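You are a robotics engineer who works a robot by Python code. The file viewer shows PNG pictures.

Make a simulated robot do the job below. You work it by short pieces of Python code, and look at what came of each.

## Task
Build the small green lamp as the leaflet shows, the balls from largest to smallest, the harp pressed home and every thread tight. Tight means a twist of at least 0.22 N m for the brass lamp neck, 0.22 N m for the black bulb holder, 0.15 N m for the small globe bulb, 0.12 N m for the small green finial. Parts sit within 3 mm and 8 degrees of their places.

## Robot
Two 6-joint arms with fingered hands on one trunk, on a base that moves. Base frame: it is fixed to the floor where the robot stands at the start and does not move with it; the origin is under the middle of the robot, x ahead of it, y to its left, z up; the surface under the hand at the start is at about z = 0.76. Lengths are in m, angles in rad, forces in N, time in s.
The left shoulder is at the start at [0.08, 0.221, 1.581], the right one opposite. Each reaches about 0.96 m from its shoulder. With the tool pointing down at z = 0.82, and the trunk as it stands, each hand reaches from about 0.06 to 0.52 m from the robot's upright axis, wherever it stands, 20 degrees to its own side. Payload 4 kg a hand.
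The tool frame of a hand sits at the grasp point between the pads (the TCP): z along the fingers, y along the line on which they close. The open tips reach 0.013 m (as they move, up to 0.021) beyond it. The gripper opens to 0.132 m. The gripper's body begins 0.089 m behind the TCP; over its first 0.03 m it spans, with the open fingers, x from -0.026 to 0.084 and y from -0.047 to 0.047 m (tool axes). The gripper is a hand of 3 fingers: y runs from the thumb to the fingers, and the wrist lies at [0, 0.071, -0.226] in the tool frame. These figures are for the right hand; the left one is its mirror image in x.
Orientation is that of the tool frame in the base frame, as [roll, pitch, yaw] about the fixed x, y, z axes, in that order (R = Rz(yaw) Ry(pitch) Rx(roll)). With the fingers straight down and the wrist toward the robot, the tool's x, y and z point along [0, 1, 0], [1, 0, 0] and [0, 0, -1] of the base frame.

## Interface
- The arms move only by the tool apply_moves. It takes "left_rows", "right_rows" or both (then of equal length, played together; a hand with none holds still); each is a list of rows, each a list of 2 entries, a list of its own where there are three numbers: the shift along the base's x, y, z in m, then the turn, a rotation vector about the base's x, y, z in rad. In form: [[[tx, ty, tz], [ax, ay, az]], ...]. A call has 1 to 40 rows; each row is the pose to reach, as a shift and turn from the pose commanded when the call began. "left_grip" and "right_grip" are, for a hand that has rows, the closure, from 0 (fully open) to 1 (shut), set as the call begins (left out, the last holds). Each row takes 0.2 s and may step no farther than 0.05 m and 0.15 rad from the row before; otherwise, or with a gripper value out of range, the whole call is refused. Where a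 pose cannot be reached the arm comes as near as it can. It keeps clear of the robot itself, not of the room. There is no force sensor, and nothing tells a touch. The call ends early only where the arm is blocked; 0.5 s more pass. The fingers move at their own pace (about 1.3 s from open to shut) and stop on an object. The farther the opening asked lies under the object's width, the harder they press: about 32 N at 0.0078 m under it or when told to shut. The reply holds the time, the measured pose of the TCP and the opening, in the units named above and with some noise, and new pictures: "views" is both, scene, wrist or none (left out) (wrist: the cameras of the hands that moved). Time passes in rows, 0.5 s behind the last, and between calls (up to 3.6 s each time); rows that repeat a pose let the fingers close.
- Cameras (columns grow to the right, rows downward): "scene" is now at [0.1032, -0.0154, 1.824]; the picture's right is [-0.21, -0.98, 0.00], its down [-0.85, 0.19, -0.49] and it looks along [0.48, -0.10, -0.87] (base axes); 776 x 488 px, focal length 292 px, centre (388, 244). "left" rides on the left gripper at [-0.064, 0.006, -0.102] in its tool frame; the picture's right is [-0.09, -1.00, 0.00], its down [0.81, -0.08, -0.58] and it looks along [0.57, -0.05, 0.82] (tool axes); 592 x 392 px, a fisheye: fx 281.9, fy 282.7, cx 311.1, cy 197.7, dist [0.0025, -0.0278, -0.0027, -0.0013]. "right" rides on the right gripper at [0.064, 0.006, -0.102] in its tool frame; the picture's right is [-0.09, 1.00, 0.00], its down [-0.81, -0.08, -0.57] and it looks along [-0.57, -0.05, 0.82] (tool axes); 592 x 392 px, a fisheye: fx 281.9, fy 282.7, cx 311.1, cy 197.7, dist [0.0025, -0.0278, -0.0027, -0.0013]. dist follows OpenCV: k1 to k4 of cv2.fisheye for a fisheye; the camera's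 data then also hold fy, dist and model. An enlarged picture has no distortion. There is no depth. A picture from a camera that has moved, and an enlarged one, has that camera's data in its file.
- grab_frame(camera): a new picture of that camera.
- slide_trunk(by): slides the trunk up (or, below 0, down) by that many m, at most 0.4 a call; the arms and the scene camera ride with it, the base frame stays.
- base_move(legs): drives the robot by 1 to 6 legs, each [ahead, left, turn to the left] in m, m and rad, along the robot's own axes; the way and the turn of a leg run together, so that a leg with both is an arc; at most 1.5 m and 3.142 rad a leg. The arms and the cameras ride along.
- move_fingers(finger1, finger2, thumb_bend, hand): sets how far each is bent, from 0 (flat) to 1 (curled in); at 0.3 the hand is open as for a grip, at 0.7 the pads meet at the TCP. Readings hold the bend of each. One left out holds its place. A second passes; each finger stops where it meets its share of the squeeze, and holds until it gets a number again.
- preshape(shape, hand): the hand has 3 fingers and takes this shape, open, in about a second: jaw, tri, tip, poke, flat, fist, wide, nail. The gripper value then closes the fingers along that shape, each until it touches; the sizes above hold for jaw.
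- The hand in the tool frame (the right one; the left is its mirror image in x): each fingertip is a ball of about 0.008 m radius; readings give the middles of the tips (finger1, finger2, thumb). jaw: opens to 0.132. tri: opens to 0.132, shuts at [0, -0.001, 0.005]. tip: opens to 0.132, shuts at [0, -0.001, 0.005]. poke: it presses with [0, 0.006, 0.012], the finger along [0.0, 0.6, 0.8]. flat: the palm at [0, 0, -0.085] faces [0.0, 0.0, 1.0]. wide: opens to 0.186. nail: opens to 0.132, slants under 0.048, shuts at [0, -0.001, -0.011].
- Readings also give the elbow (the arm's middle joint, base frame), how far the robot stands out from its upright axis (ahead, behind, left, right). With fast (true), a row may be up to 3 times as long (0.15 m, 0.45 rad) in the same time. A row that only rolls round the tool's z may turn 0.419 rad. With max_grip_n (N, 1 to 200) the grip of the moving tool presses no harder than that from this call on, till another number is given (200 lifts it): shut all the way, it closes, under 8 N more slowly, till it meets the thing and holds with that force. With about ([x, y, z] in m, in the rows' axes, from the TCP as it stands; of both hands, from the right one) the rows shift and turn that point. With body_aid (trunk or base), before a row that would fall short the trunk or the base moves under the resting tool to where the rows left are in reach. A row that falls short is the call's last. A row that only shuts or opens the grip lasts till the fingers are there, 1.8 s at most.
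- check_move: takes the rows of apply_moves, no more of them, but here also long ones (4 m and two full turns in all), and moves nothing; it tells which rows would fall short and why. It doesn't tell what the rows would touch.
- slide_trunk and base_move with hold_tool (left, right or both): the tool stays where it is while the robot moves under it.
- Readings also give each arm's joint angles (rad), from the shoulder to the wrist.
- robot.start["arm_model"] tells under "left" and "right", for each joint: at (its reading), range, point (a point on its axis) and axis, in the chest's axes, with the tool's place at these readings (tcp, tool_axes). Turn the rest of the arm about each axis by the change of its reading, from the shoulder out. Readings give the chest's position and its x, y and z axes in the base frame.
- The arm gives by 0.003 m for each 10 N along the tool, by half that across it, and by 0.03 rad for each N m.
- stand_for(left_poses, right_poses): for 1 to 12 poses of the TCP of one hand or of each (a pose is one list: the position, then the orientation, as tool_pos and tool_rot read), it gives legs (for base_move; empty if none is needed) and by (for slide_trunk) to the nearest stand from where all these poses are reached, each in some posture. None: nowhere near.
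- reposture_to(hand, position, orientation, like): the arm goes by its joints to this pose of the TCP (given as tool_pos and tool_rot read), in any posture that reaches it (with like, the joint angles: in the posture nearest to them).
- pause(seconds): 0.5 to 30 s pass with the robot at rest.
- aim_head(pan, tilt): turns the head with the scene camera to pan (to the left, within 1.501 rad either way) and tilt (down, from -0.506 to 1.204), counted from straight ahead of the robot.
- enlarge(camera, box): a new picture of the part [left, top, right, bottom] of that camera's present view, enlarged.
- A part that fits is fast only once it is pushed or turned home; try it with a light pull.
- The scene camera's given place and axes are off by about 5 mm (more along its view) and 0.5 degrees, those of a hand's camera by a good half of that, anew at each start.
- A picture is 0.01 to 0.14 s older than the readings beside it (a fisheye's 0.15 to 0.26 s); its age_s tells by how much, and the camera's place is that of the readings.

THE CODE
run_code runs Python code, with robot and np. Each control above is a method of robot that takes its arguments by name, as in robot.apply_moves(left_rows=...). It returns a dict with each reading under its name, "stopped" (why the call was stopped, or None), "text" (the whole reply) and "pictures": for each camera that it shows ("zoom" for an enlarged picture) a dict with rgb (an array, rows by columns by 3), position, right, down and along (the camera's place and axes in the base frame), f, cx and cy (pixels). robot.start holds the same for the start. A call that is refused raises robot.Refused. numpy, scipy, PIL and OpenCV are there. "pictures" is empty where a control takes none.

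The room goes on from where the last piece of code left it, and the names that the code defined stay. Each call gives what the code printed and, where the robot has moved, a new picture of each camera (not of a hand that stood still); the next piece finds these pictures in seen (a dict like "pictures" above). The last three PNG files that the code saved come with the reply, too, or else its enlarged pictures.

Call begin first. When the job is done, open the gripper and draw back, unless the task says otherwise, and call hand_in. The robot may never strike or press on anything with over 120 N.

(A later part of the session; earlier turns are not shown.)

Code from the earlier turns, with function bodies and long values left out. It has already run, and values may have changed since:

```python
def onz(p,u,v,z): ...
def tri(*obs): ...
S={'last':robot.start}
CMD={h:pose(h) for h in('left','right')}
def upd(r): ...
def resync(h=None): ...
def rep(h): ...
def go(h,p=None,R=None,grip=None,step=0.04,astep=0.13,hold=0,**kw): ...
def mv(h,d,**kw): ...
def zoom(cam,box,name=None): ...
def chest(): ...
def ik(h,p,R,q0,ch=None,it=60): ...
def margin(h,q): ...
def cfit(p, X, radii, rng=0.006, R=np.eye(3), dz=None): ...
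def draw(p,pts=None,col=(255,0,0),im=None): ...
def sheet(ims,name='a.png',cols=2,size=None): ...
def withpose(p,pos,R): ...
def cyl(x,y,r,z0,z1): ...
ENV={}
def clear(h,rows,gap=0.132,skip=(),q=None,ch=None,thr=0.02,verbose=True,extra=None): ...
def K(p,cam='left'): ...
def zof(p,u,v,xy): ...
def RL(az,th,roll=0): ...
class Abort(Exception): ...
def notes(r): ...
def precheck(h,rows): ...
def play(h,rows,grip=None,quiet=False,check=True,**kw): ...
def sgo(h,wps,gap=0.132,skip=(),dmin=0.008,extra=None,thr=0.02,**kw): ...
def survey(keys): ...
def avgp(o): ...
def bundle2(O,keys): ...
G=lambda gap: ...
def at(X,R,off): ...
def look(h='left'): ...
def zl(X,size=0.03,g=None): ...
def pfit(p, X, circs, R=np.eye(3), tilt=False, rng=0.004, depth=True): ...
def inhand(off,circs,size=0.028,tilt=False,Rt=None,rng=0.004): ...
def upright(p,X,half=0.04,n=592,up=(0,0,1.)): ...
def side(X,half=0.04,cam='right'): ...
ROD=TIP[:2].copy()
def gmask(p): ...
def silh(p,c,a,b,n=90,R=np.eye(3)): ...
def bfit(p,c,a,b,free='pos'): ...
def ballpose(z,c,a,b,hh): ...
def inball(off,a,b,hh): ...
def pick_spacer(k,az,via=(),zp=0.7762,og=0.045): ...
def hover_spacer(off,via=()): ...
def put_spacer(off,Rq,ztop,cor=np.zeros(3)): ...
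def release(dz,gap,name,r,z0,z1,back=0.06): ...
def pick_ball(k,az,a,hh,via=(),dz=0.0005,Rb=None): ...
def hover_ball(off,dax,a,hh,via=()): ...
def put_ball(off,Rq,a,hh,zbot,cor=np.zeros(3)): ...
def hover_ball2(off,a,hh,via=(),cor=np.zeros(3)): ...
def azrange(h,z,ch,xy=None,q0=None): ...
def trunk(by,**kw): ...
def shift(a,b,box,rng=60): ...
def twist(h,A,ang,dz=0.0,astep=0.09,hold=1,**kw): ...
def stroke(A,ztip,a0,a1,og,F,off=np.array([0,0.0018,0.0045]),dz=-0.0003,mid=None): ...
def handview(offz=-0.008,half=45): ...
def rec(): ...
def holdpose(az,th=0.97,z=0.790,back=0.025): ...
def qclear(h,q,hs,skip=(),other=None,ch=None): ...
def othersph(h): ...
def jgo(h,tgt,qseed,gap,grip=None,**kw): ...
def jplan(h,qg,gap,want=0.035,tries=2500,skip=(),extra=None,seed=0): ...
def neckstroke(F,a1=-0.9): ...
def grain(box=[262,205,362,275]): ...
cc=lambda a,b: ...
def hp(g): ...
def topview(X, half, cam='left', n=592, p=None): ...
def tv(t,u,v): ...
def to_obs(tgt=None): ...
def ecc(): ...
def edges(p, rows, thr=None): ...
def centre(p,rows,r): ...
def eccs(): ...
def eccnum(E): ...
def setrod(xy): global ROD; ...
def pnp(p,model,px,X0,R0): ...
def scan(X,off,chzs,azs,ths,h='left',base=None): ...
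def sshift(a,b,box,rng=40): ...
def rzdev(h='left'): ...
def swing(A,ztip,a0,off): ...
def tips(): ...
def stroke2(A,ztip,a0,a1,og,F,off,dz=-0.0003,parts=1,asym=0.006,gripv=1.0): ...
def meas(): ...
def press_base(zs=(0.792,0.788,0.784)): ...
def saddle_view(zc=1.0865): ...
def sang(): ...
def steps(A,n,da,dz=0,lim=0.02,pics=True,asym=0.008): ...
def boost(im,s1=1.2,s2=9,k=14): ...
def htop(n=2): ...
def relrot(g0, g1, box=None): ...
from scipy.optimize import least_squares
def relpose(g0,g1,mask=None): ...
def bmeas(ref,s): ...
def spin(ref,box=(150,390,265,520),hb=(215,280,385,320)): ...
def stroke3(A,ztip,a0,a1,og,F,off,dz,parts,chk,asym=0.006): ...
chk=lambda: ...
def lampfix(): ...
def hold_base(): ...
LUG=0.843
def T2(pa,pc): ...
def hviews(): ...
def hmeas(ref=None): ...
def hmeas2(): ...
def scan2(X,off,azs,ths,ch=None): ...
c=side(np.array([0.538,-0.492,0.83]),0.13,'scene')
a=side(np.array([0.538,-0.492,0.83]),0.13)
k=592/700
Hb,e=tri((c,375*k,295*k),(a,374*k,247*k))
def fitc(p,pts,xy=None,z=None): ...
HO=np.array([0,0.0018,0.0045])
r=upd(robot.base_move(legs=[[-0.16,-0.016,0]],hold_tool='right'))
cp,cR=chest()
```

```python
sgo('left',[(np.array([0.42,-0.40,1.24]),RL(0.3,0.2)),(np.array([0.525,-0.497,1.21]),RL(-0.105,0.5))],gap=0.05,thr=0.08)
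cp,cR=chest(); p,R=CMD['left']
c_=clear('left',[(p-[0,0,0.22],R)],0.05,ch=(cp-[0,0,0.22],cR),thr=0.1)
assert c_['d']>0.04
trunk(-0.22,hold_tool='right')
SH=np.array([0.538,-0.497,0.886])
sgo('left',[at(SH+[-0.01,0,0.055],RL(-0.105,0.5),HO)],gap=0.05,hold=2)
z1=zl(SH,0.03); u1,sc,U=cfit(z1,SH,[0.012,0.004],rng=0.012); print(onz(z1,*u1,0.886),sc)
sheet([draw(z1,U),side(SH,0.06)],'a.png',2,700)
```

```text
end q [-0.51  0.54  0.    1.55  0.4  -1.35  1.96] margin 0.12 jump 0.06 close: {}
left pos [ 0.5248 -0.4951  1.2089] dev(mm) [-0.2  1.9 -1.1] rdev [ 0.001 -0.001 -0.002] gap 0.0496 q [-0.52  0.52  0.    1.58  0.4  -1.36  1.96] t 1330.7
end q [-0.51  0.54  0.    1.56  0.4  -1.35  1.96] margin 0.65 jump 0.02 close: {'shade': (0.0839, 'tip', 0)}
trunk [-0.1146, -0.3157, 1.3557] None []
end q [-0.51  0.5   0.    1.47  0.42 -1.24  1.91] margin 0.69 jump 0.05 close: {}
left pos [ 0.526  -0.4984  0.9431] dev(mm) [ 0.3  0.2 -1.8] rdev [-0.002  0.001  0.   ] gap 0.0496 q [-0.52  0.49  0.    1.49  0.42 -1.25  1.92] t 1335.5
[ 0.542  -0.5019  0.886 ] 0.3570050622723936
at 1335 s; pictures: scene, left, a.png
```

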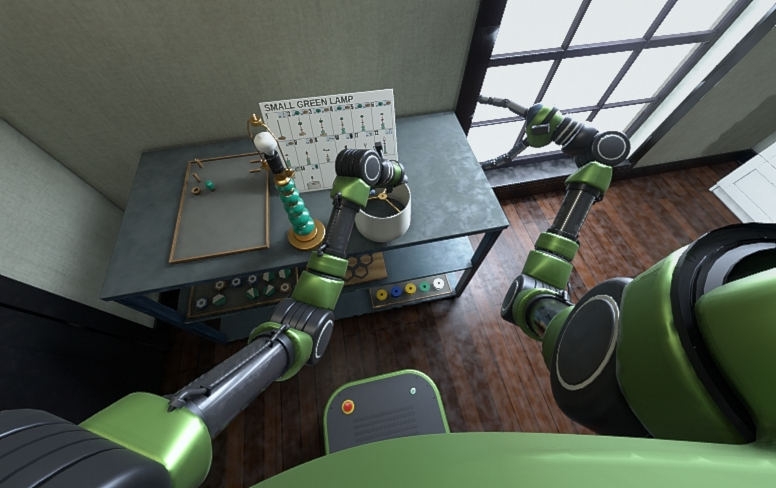

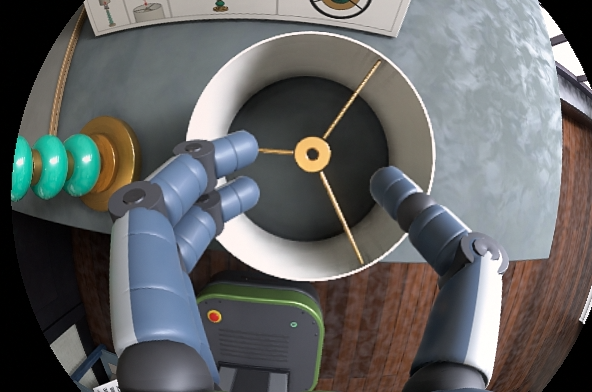

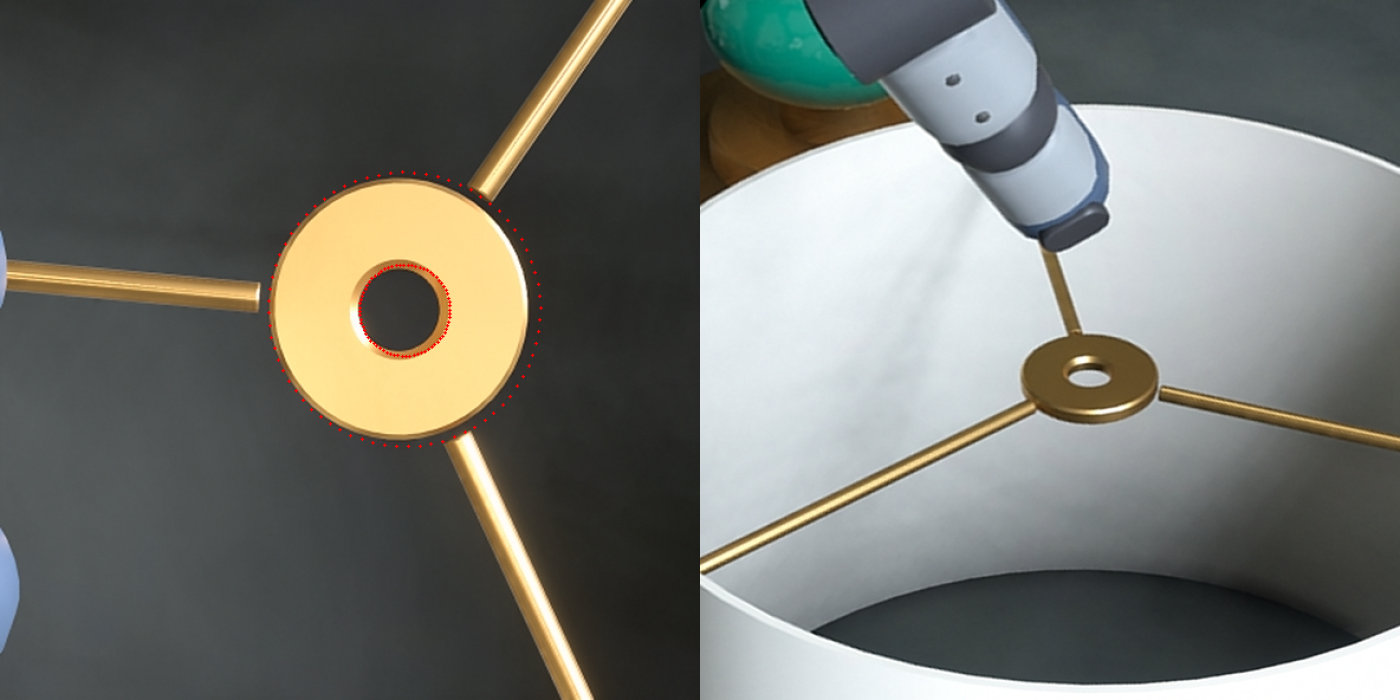

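```python
a1=side(SH,0.06); k1=z1['rgb'].shape[1]/700
u1,sc,U=cfit(z1,SH,[0.0113,0.0044,0.0036],rng=0.012); H1=onz(z1,*u1,0.88); print(H1,sc)
tvw=topview(H1,0.09,p=zl(H1,0.1))
sgo('left',[at(np.r_[H1[:2],0.908],RL(-0.105,0),HO)],gap=0.05,hold=2)
z2=zl(H1,0.03); best=max(((cfit(z2,np.r_[H1[:2],0.88],[r,r*0.39],rng=0.008),r) for r in np.arange(0.0105,0.0126,0.0003)),key=lambda t:t[0][1]); (u2,sc2,U2),r=best
Hc=tri((z1,*u1),(z2,*u2)); print(Hc,r,sc2, 'right cam',zof(a1,390*592/700,373*592/700,H1))
sheet([draw(z2,U2),tvw,side(SH,0.06)],'a.png',2,600)
```

```text
[ 0.5423 -0.5017  0.88  ] 0.5741347338447971
end q [-0.43  0.88  0.    0.78  0.64 -1.37  1.96] margin 0.63 jump 0.15 close: {'shade': (0.0115, 'tip', 6)}
left pos [ 0.5424 -0.5043  0.9112] dev(mm) [ 0.3 -0.8 -1.3] rdev [0.001 0.002 0.002] gap 0.0496 q [-0.43  0.85  0.    0.83  0.64 -1.39  1.98] t 1337.0
(array([ 0.5423, -0.501 ,  0.882 ]), [0.0006, 0.0006]) 0.012 0.44178918724682126 right cam [ 0.5437 -0.5021  0.8836]
at 1337 s; pictures: scene, left, a.png
```

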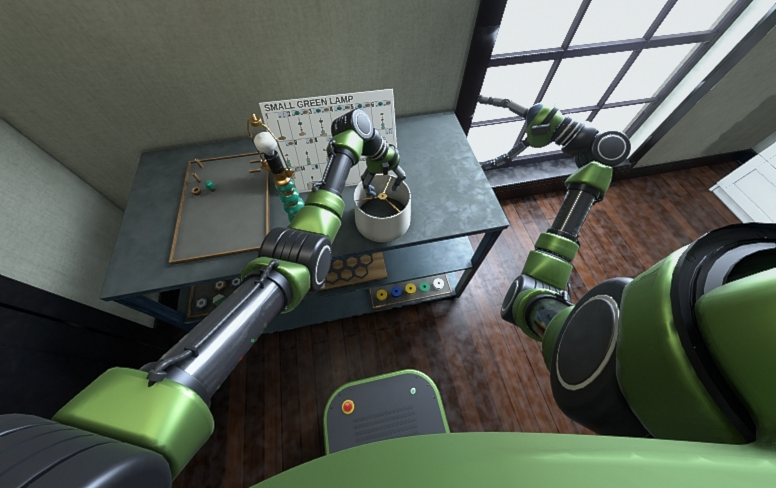

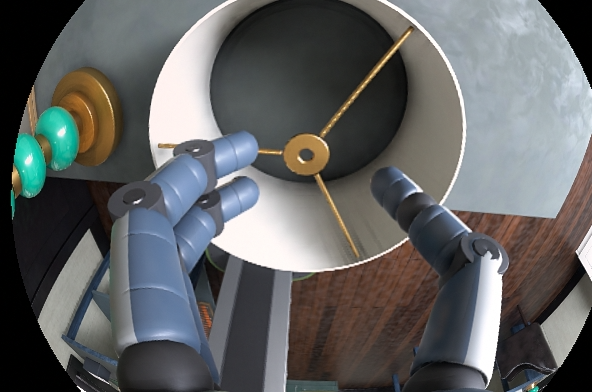

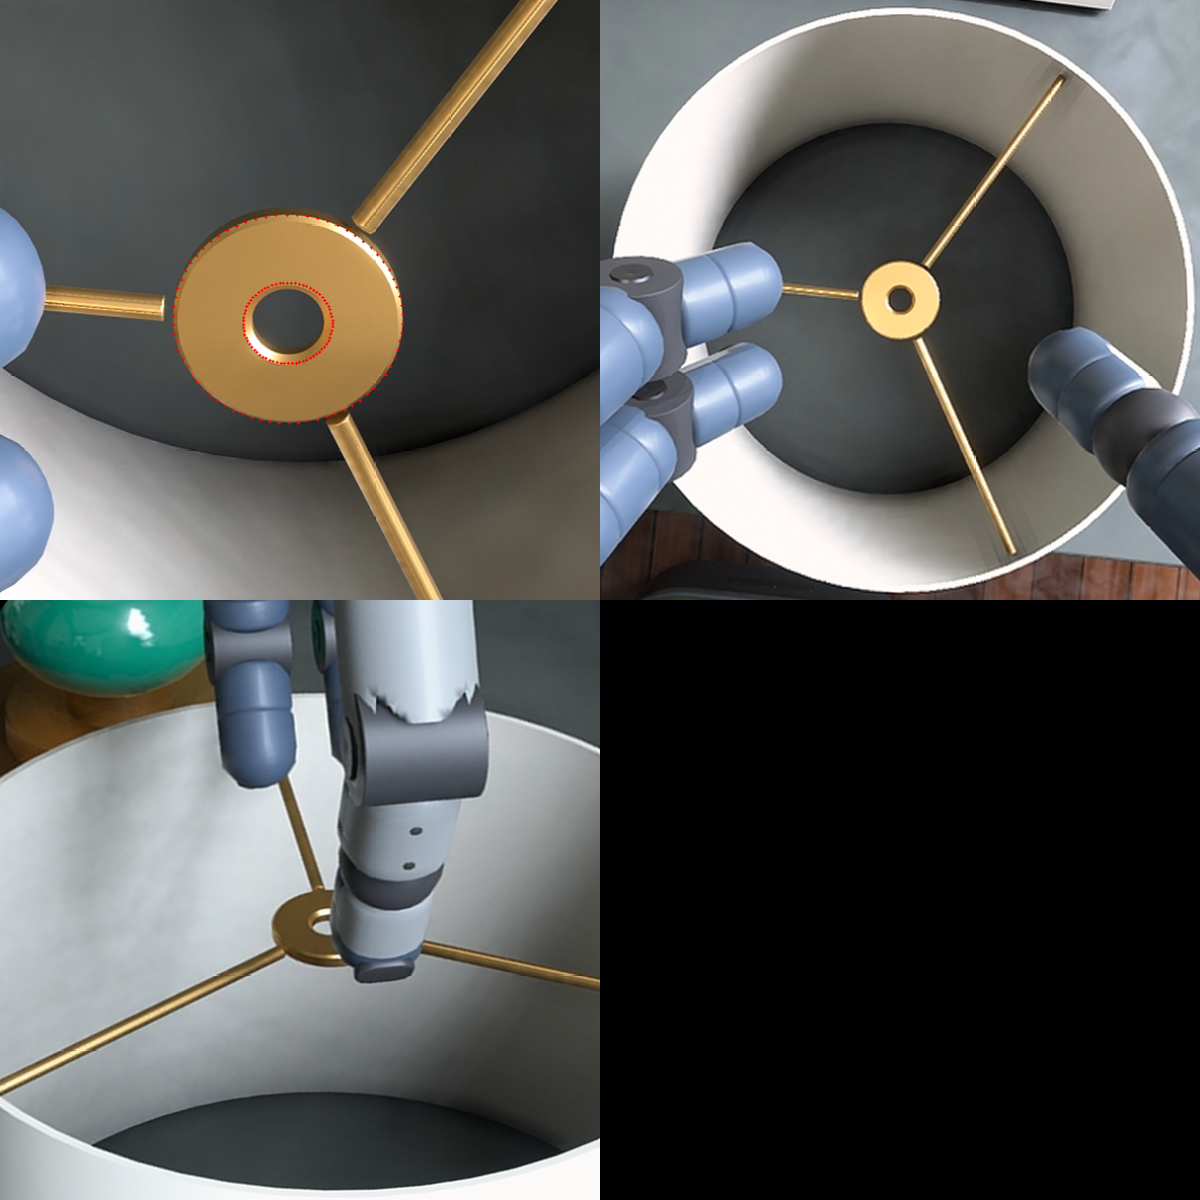

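```python
HC=np.array([0.5423,-0.5011,0.8800]); Rs=RL(-0.105,0)
g=look(); bias=CMD['left'][0]-S['tp'][0]; print(bias); bias[2]=0
go('left',grip=G(0.034),hold=1,quiet=True)
go('left',*at(HC+bias,Rs,HO),step=0.008,hold=2)
def hubviews():
    z=zl(HC,0.03); u,sc,U=cfit(z,HC+[0,0,0.002],[0.0118,0.0046],rng=0.006); p,R=S['tp']
    c=side(HC,0.035,'scene'); a=side(HC,0.035)
    for zz in (0.880,0.882,0.884): print(zz,R.T@(onz(z,*u,zz)-p))
    o,im,_=inhand(HO-[0,0,0.0015],[(0.0118,0),(0.0046,0)],0.03)
    sheet([im,c,a],'a.png',2,700); return z,c,a
z,c,a=hubviews()
```

```text
[-0.      0.0005  0.0011]
left pos [ 0.542  -0.5023  0.8818] dev(mm) [-0.1  0.1 -2.7] rdev [0.001 0.002 0.002] gap 0.0348 q [-0.43  0.85  0.    0.76  0.65 -1.33  1.93] t 1339.5
0.88 [-0.0009  0.0018  0.0021]
0.882 [-0.0022  0.0019  0.0001]
0.884 [-0.0035  0.0021 -0.0019]
inhand [0.0006 0.0017 0.0042] axis [0. 0. 1.] score 0.388
at 1340 s; pictures: scene, left, a.png
```

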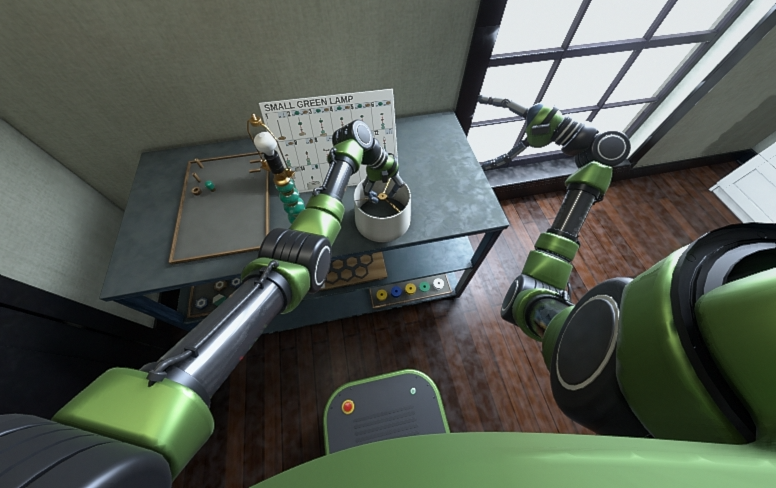

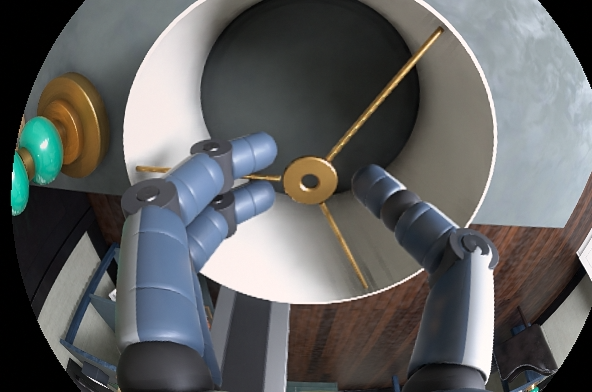

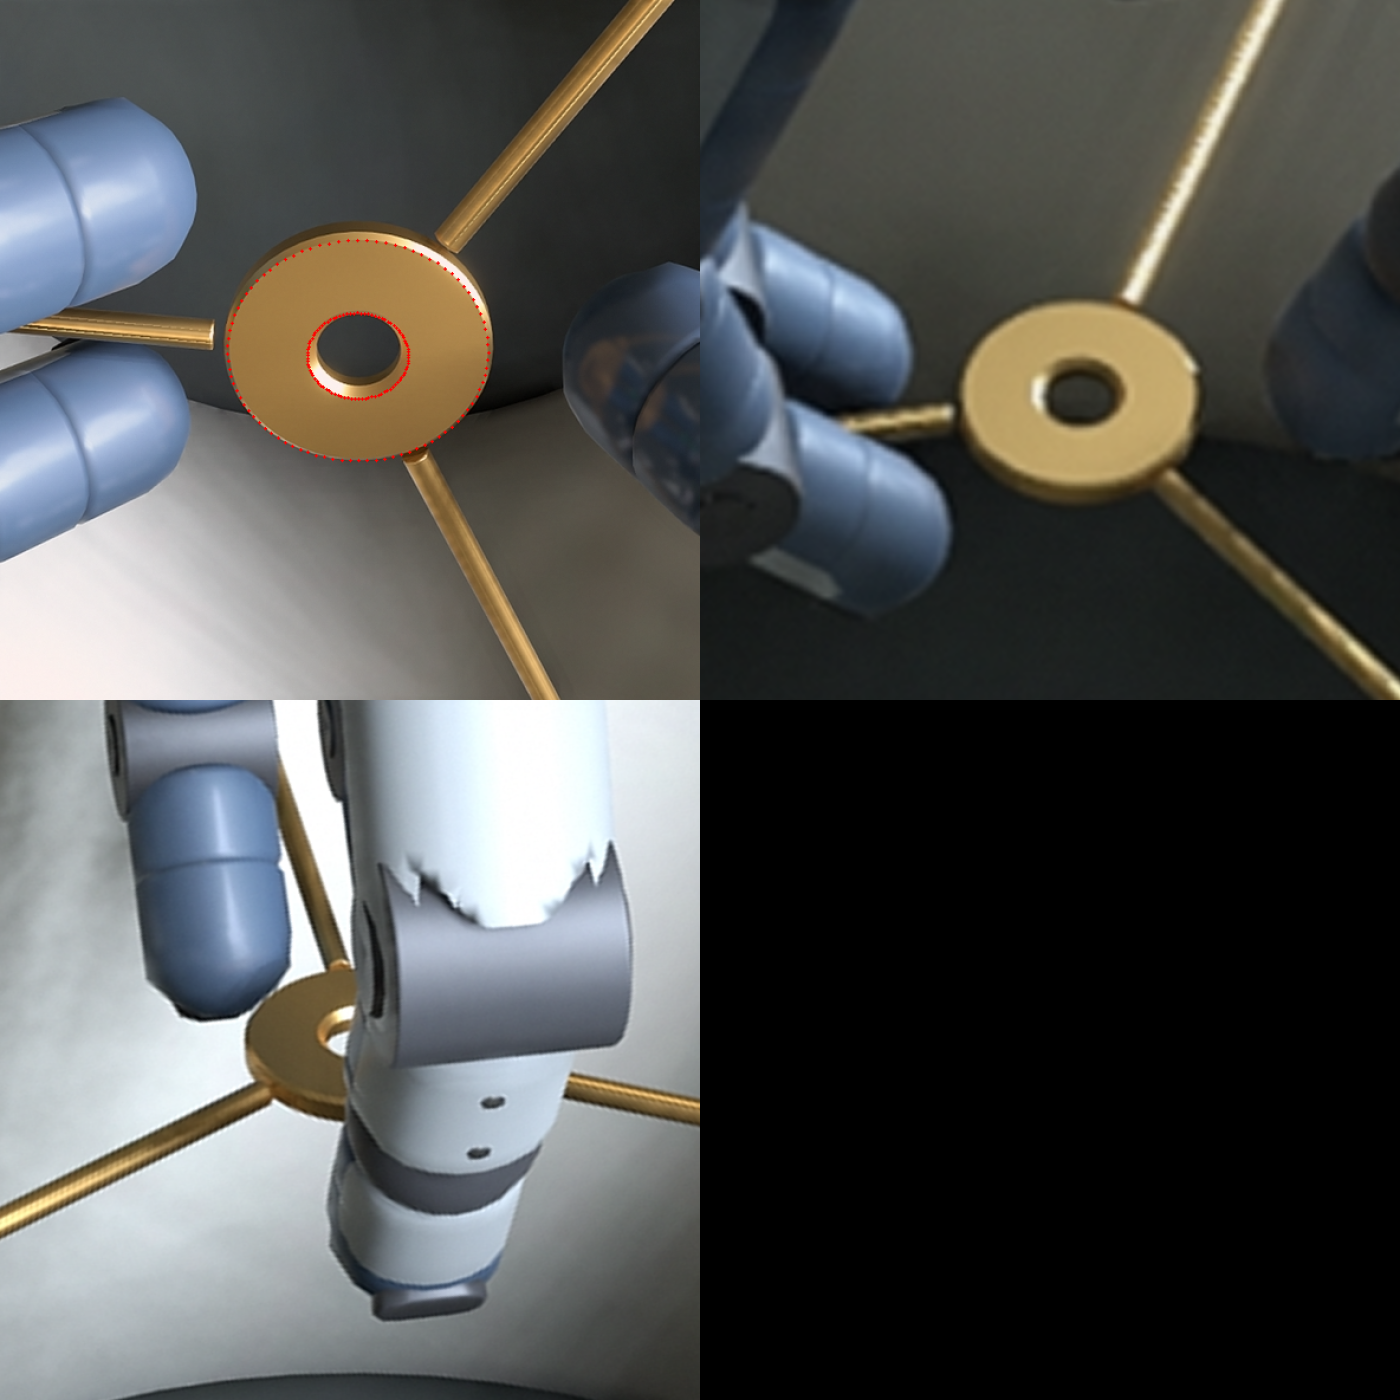

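```python
mv('left',[-0.0008,0,0.0009],hold=2)
r=go('left',grip=1.0,hold=4,max_grip_n=10,check=False); print(tips())
z,c,a=hubviews()
```

```text
left pos [ 0.5418 -0.5022  0.8842] dev(mm) [ 0.5  0.2 -1.2] rdev [ 0.001 -0.     0.002] gap 0.0348 q [-0.43  0.85  0.    0.77  0.65 -1.33  1.93] t 1340.2
left pos [ 0.5416 -0.5021  0.8844] dev(mm) [ 0.3  0.3 -1. ] rdev [ 0.001 -0.     0.002] gap 0.0171 q [-0.43  0.84  0.    0.77  0.65 -1.34  1.93] t 1342.6
[[-0.0121  0.0151  0.0048]
 [ 0.0117  0.015   0.005 ]
 [ 0.0005 -0.0171  0.0036]]
0.88 [0.0007 0.0015 0.0052]
0.882 [-0.0006  0.0016  0.0032]
0.884 [-0.0018  0.0017  0.0012]
inhand [0.0006 0.0015 0.005 ] axis [0. 0. 1.] score 0.34
at 1343 s; pictures: scene, left, a.png
```

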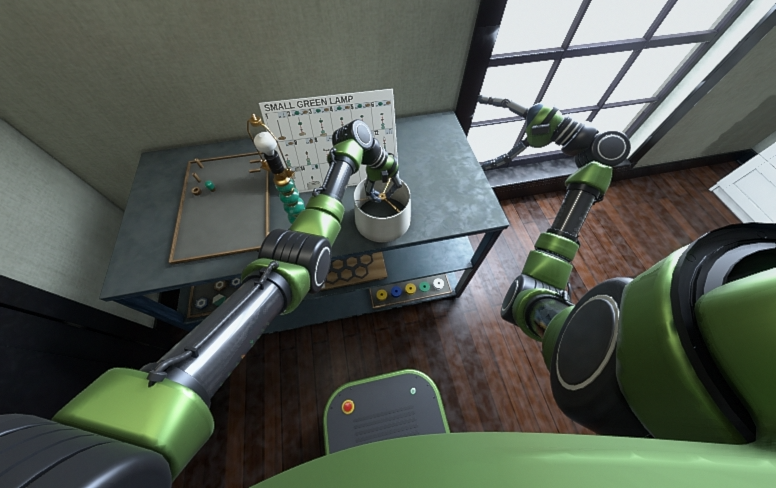

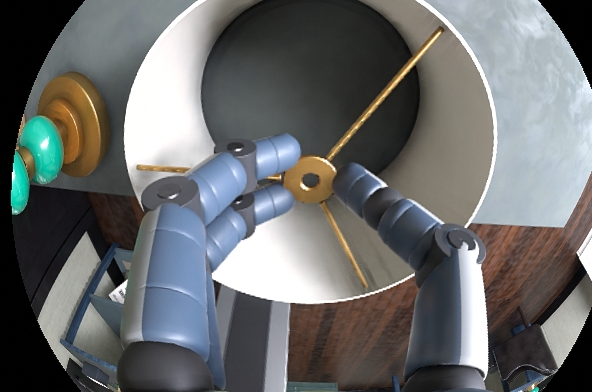

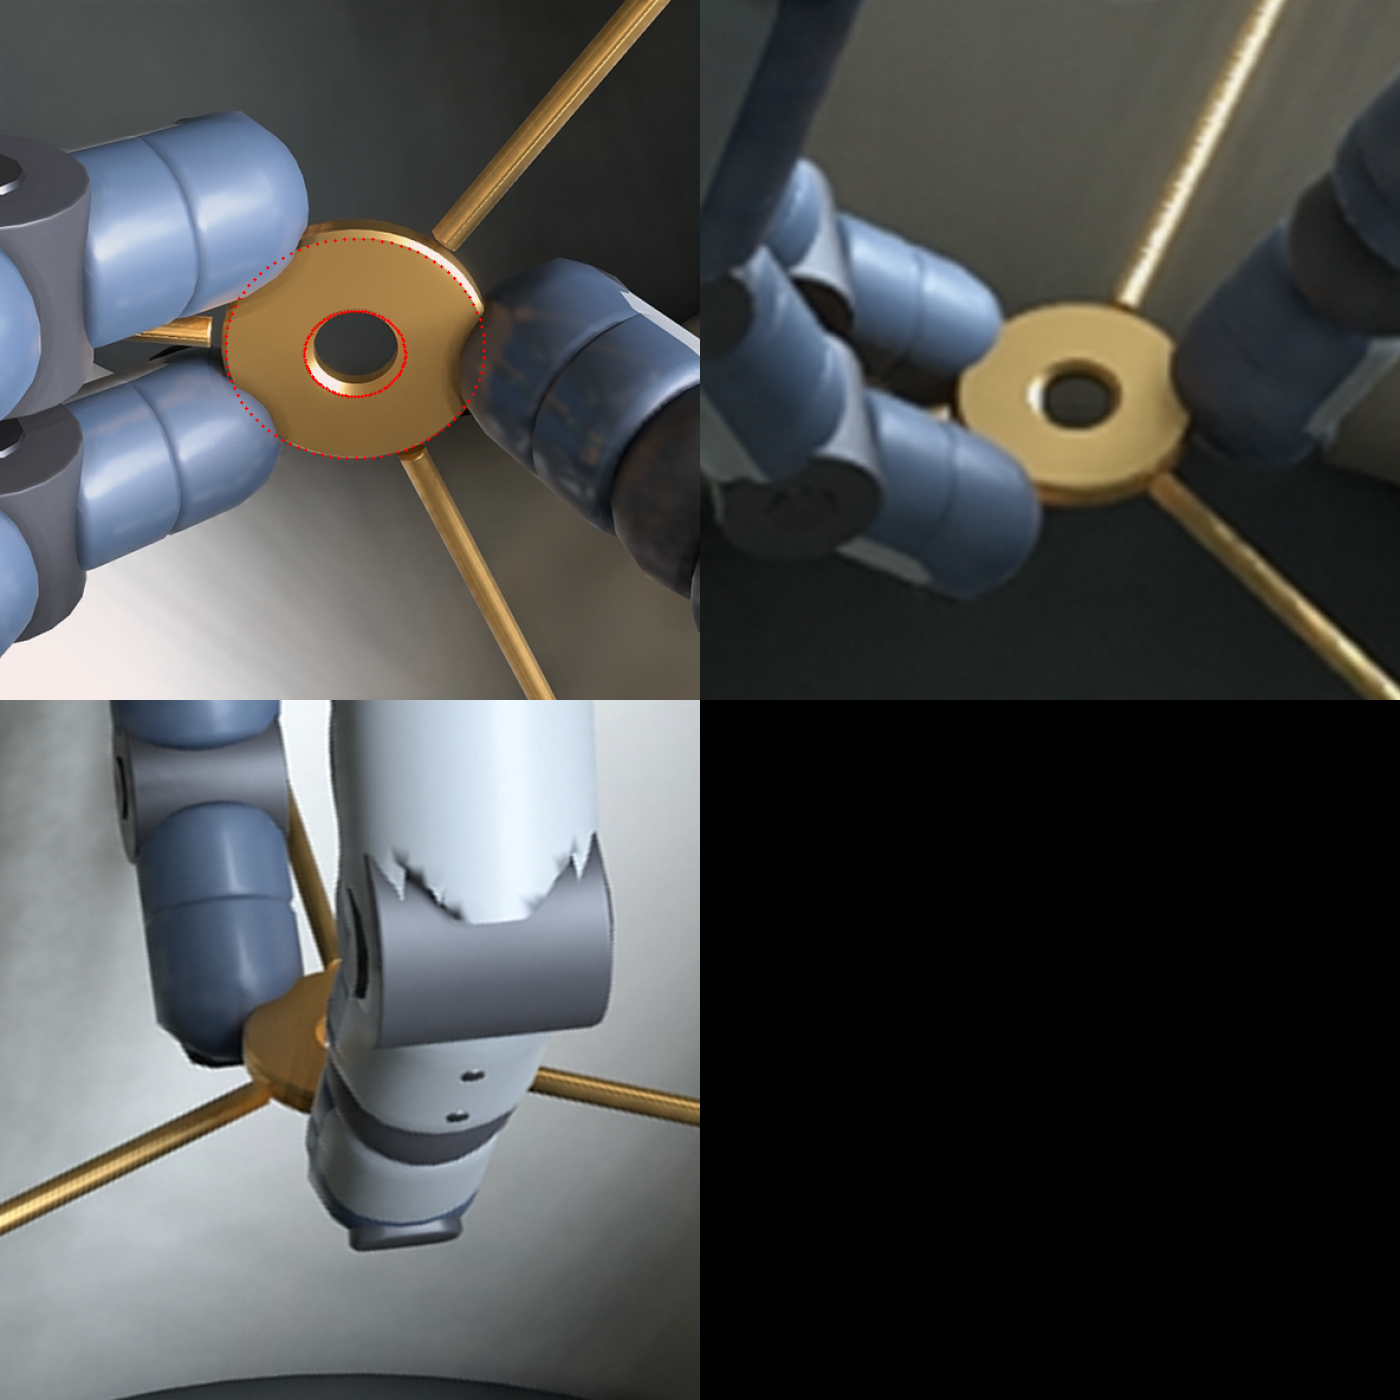

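```python
hv0=zoom('left',[313-60,180-60,313+60,180+60])
mv('left',[0,0,0.012],step=0.003,hold=2); hv1=zoom('left',[313-60,180-60,313+60,180+60]); print(tips())
upd(robot.pause(seconds=8)); hv2=zoom('left',[313-60,180-60,313+60,180+60]); print(tips())
print(sshift(hv0,hv1,(240,255,330,345)),sshift(hv0,hv2,(240,255,330,345)))
sheet([hv1,hv2,side(HC-[0,0,0.05],0.13),side(HC-[0,0,0.05],0.13,'scene')],'a.png',2,592)
```

```text
left pos [ 0.5417 -0.5035  0.896 ] dev(mm) [ 0.4 -1.1 -1.4] rdev [ 0.001 -0.     0.002] gap 0.0155 q [-0.43  0.85  0.    0.8   0.64 -1.36  1.96] t 1344.0
[[-0.0122  0.0136  0.0047]
 [ 0.0117  0.015   0.005 ]
 [ 0.0001 -0.0165  0.0035]]
[[-0.0122  0.0136  0.0047]
 [ 0.0117  0.0153  0.0049]
 [-0.0003 -0.0157  0.0033]]
(array([-1.6581,  0.0697]), 0.99) (array([-5.7203, -0.1212]), 0.98)
at 1352 s; pictures: scene, left, a.png
```

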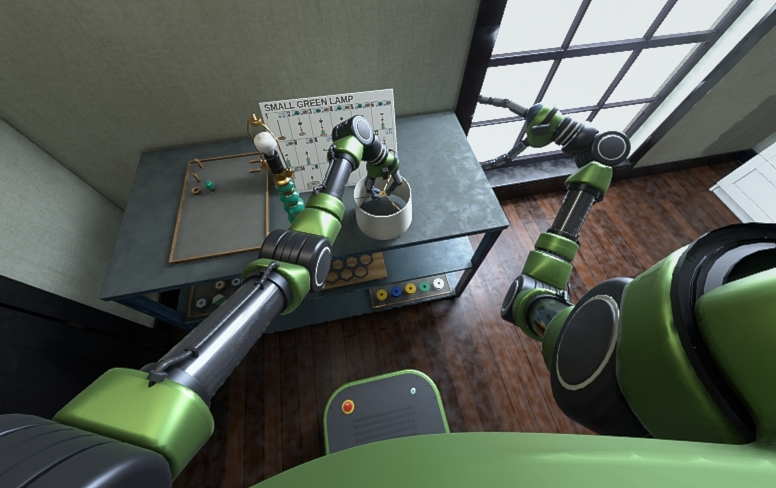

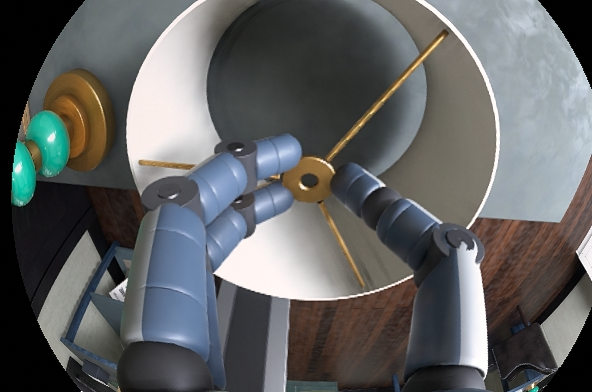

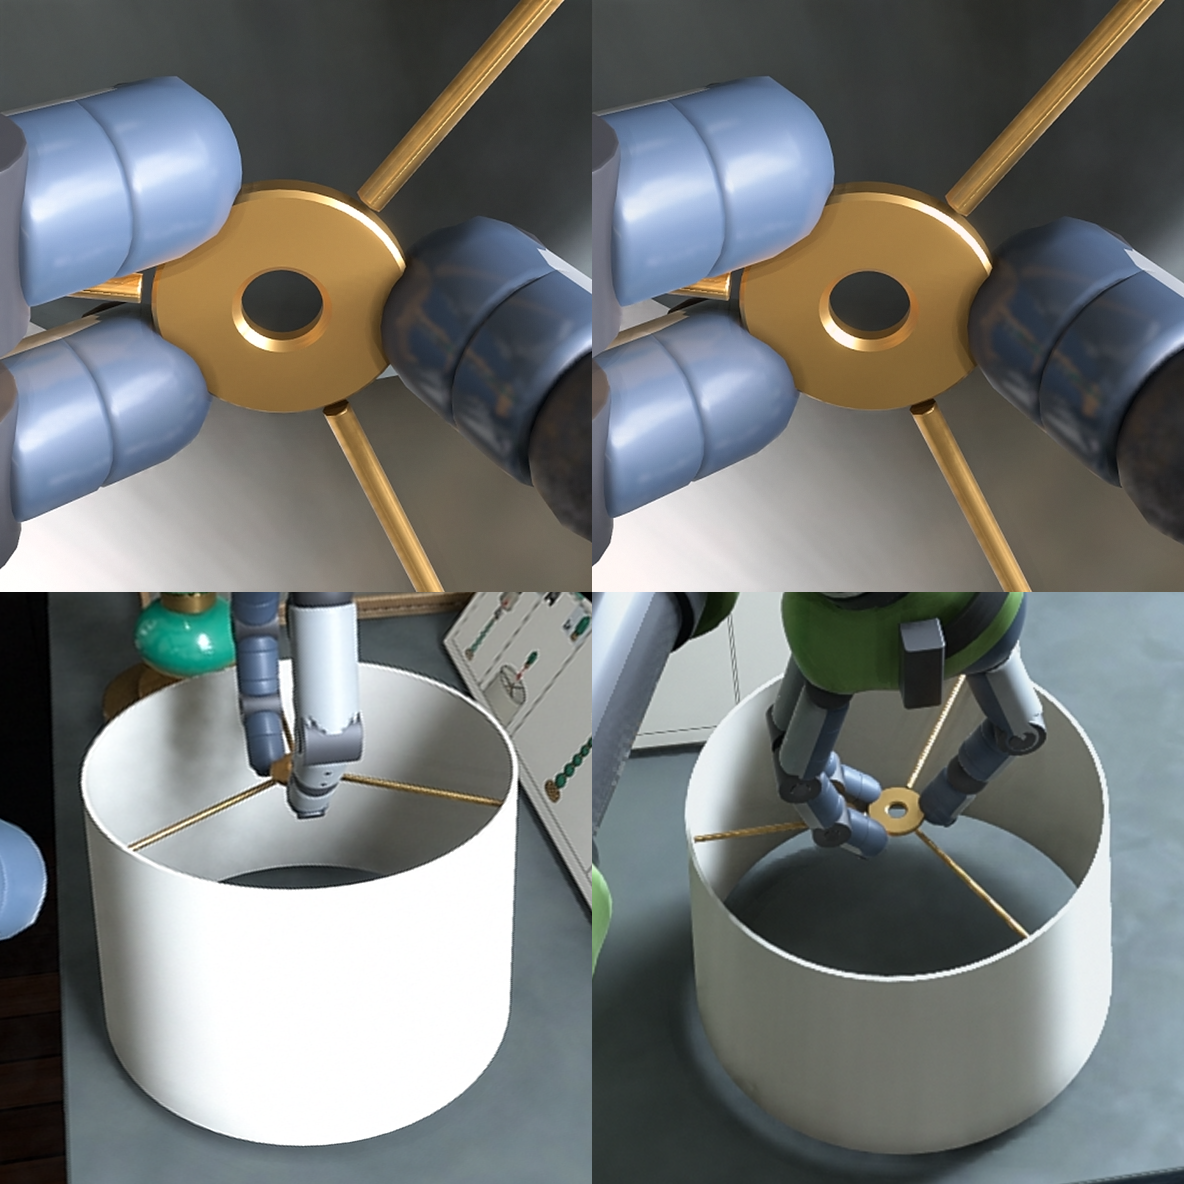

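```python
ENV.pop('shade')
held=np.array([np.r_[0.093*np.cos(t),0.093*np.sin(t),z,0.003] for t in np.linspace(0,2*np.pi,40,endpoint=False) for z in (0.0,0.06,0.12)])
cp,cR=chest(); ch=(np.r_[cp[:2],1.582],cR)
wps=[at([0.542,-0.50,1.36],RL(0.45,0),HO),at([0.547,-0.37,1.36],RL(0.75,0),HO),at([0.55,-0.239,1.36],RL(LUG,0),HO),at([0.55,-0.239,1.21],RL(LUG,0),HO)]
for w in wps:
    q,ok=ik('left',*w,[-0.3,0.6,0,1.6,0.3,-1.7,2.5],ch); print(ok,np.round(q,2),round(margin('left',q),2))
```

```text
True [-0.46  0.99  0.    1.25  0.35 -1.61  2.71] 0.29
True [-0.29  0.84  0.    1.57  0.27 -1.75  2.86] 0.14
True [-0.07  0.77  0.    1.73  0.36 -1.86  2.81] 0.15
True [-0.07  0.53  0.    1.65  0.35 -1.56  2.69] 0.31
at 1352 s; pictures: none, as the robot has not moved
```

```python
sgo('left',[at([0.542,-0.502,0.96],Rs,HO),at([0.542,-0.502,1.136],RL(0.35,0),HO)],gap=0.02,extra=held,dmin=0.004,step=0.025,astep=0.07,thr=0.05)
trunk(1.581-chest()[0][2],hold_tool='right'); print(tips())
sgo('left',[at([0.546,-0.40,1.362],RL(0.7,0),HO)],gap=0.02,extra=held,step=0.02,astep=0.07,hold=1); print(tips())
sheet([side(np.array([0.55,-0.3,1.25]),0.16,'scene'),side(np.array([0.55,-0.3,1.25]),0.16),zoom('left',[313-60,180-60,313+60,180+60])],'a.png',2,700)
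```

```text
end q [-0.46  1.01  0.    1.22  0.41 -1.63  2.63] margin 0.37 jump 0.06 close: {'table': (0.0238, 'held', 0)}
left pos [ 0.5413 -0.5042  1.1393] dev(mm) [-1.3 -0.5 -1.2] rdev [-0.002  0.003  0.001] gap 0.0151 q [-0.46  0.99  0.    1.26  0.41 -1.66  2.64] t 1354.8
trunk [-0.1125, -0.3167, 1.5763] None []
[[-0.0122  0.0136  0.0047]
 [ 0.0123  0.0151  0.0056]
 [ 0.0003 -0.0156  0.0045]]
end q [-0.34  0.88  0.    1.52  0.28 -1.74  2.85] margin 0.15 jump 0.05 close: {}
left pos [ 0.5467 -0.4016  1.3679] dev(mm) [-0.5 -0.2  1.4] rdev [-0.004  0.001 -0.002] gap 0.0151 q [-0.34  0.87  0.    1.55  0.28 -1.75  2.86] t 1360.2
[[-0.0122  0.0136  0.0047]
 [ 0.0123  0.0151  0.0056]
 [ 0.0003 -0.0156  0.0045]]
at 1360 s; pictures: scene, left, a.png
```

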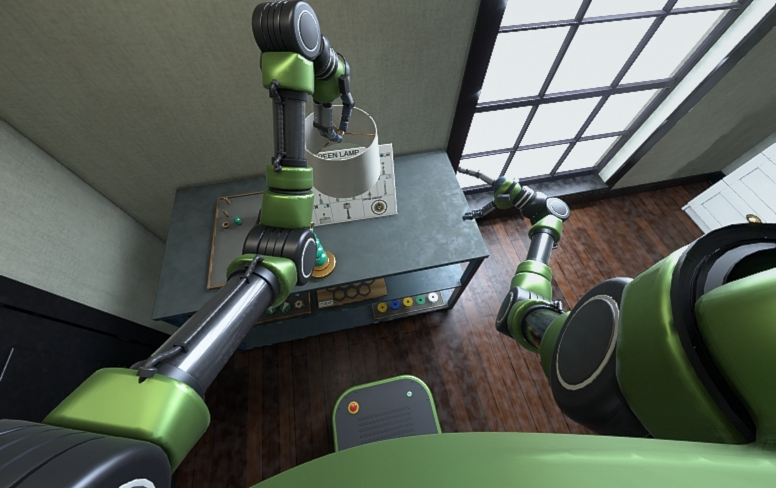

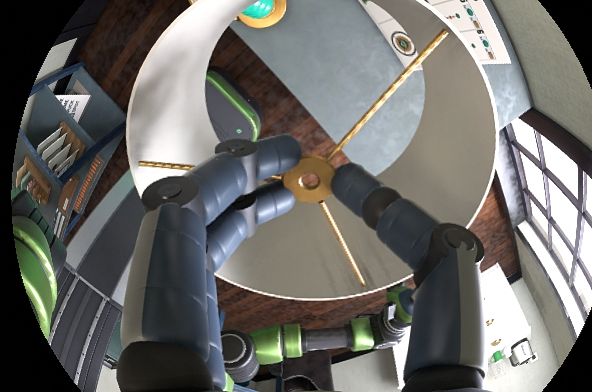

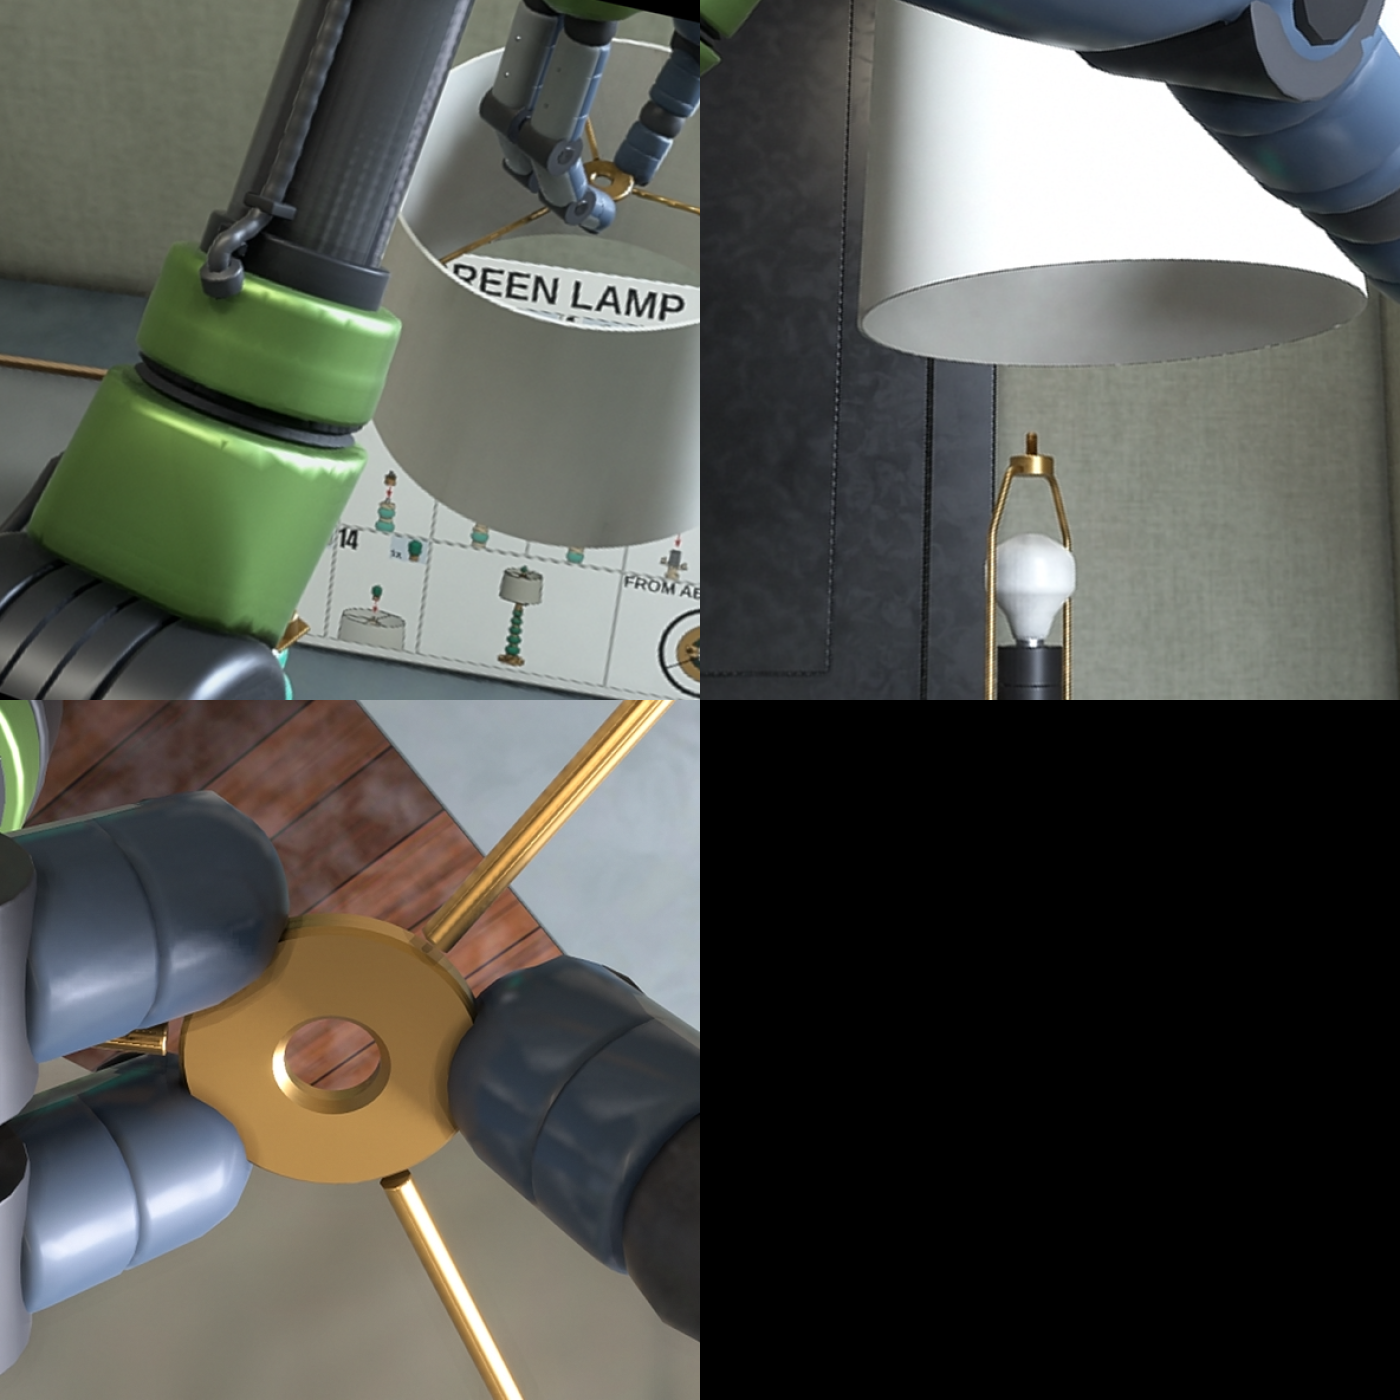

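```python
Rl=RL(LUG,0); HO=np.array([0.0003,0.0022,0.0048])
sgo('left',[at([0.552,-0.240,1.362],Rl,HO)],gap=0.02,extra=held,step=0.02,astep=0.07,hold=1,quiet=True)
z0=zl(np.r_[ROD,1.215],0.04); print('stud seen at',[onz(z0,*cfit(z0,np.r_[ROD,1.2085],[0.011],rng=0.012)[0],1.2085)])
sgo('left',[at([0.552,-0.240,1.249],Rl,HO)],gap=0.02,extra=held,step=0.015,hold=2)
g=look(); p,R=S['tp']; Hh=p+R@HO
z1=zl(Hh-[0,0,0.015],0.035,g); tv0=topview(Hh,0.1,p=K(withpose(g,p,R)))
sheet([z0,z1,side(np.r_[ROD,1.17],0.14),side(np.r_[ROD,1.22],0.12,'scene')],'a.png',2,700)
```

```text
end q [-0.08  0.79  0.    1.72  0.36 -1.87  2.81] margin 0.14 jump 0.03 close: {}
stud seen at [array([ 0.5514, -0.2355,  1.2085])]
end q [-0.08  0.59  0.    1.68  0.34 -1.65  2.73] margin 0.16 jump 0.04 close: {}
left pos [ 0.5536 -0.2403  1.2538] dev(mm) [-0.2  0.9  0. ] rdev [-0.001  0.003  0.002] gap 0.0156 q [-0.07  0.58  0.    1.7   0.35 -1.66  2.74] t 1364.8
at 1365 s; pictures: scene, left, a.png
```

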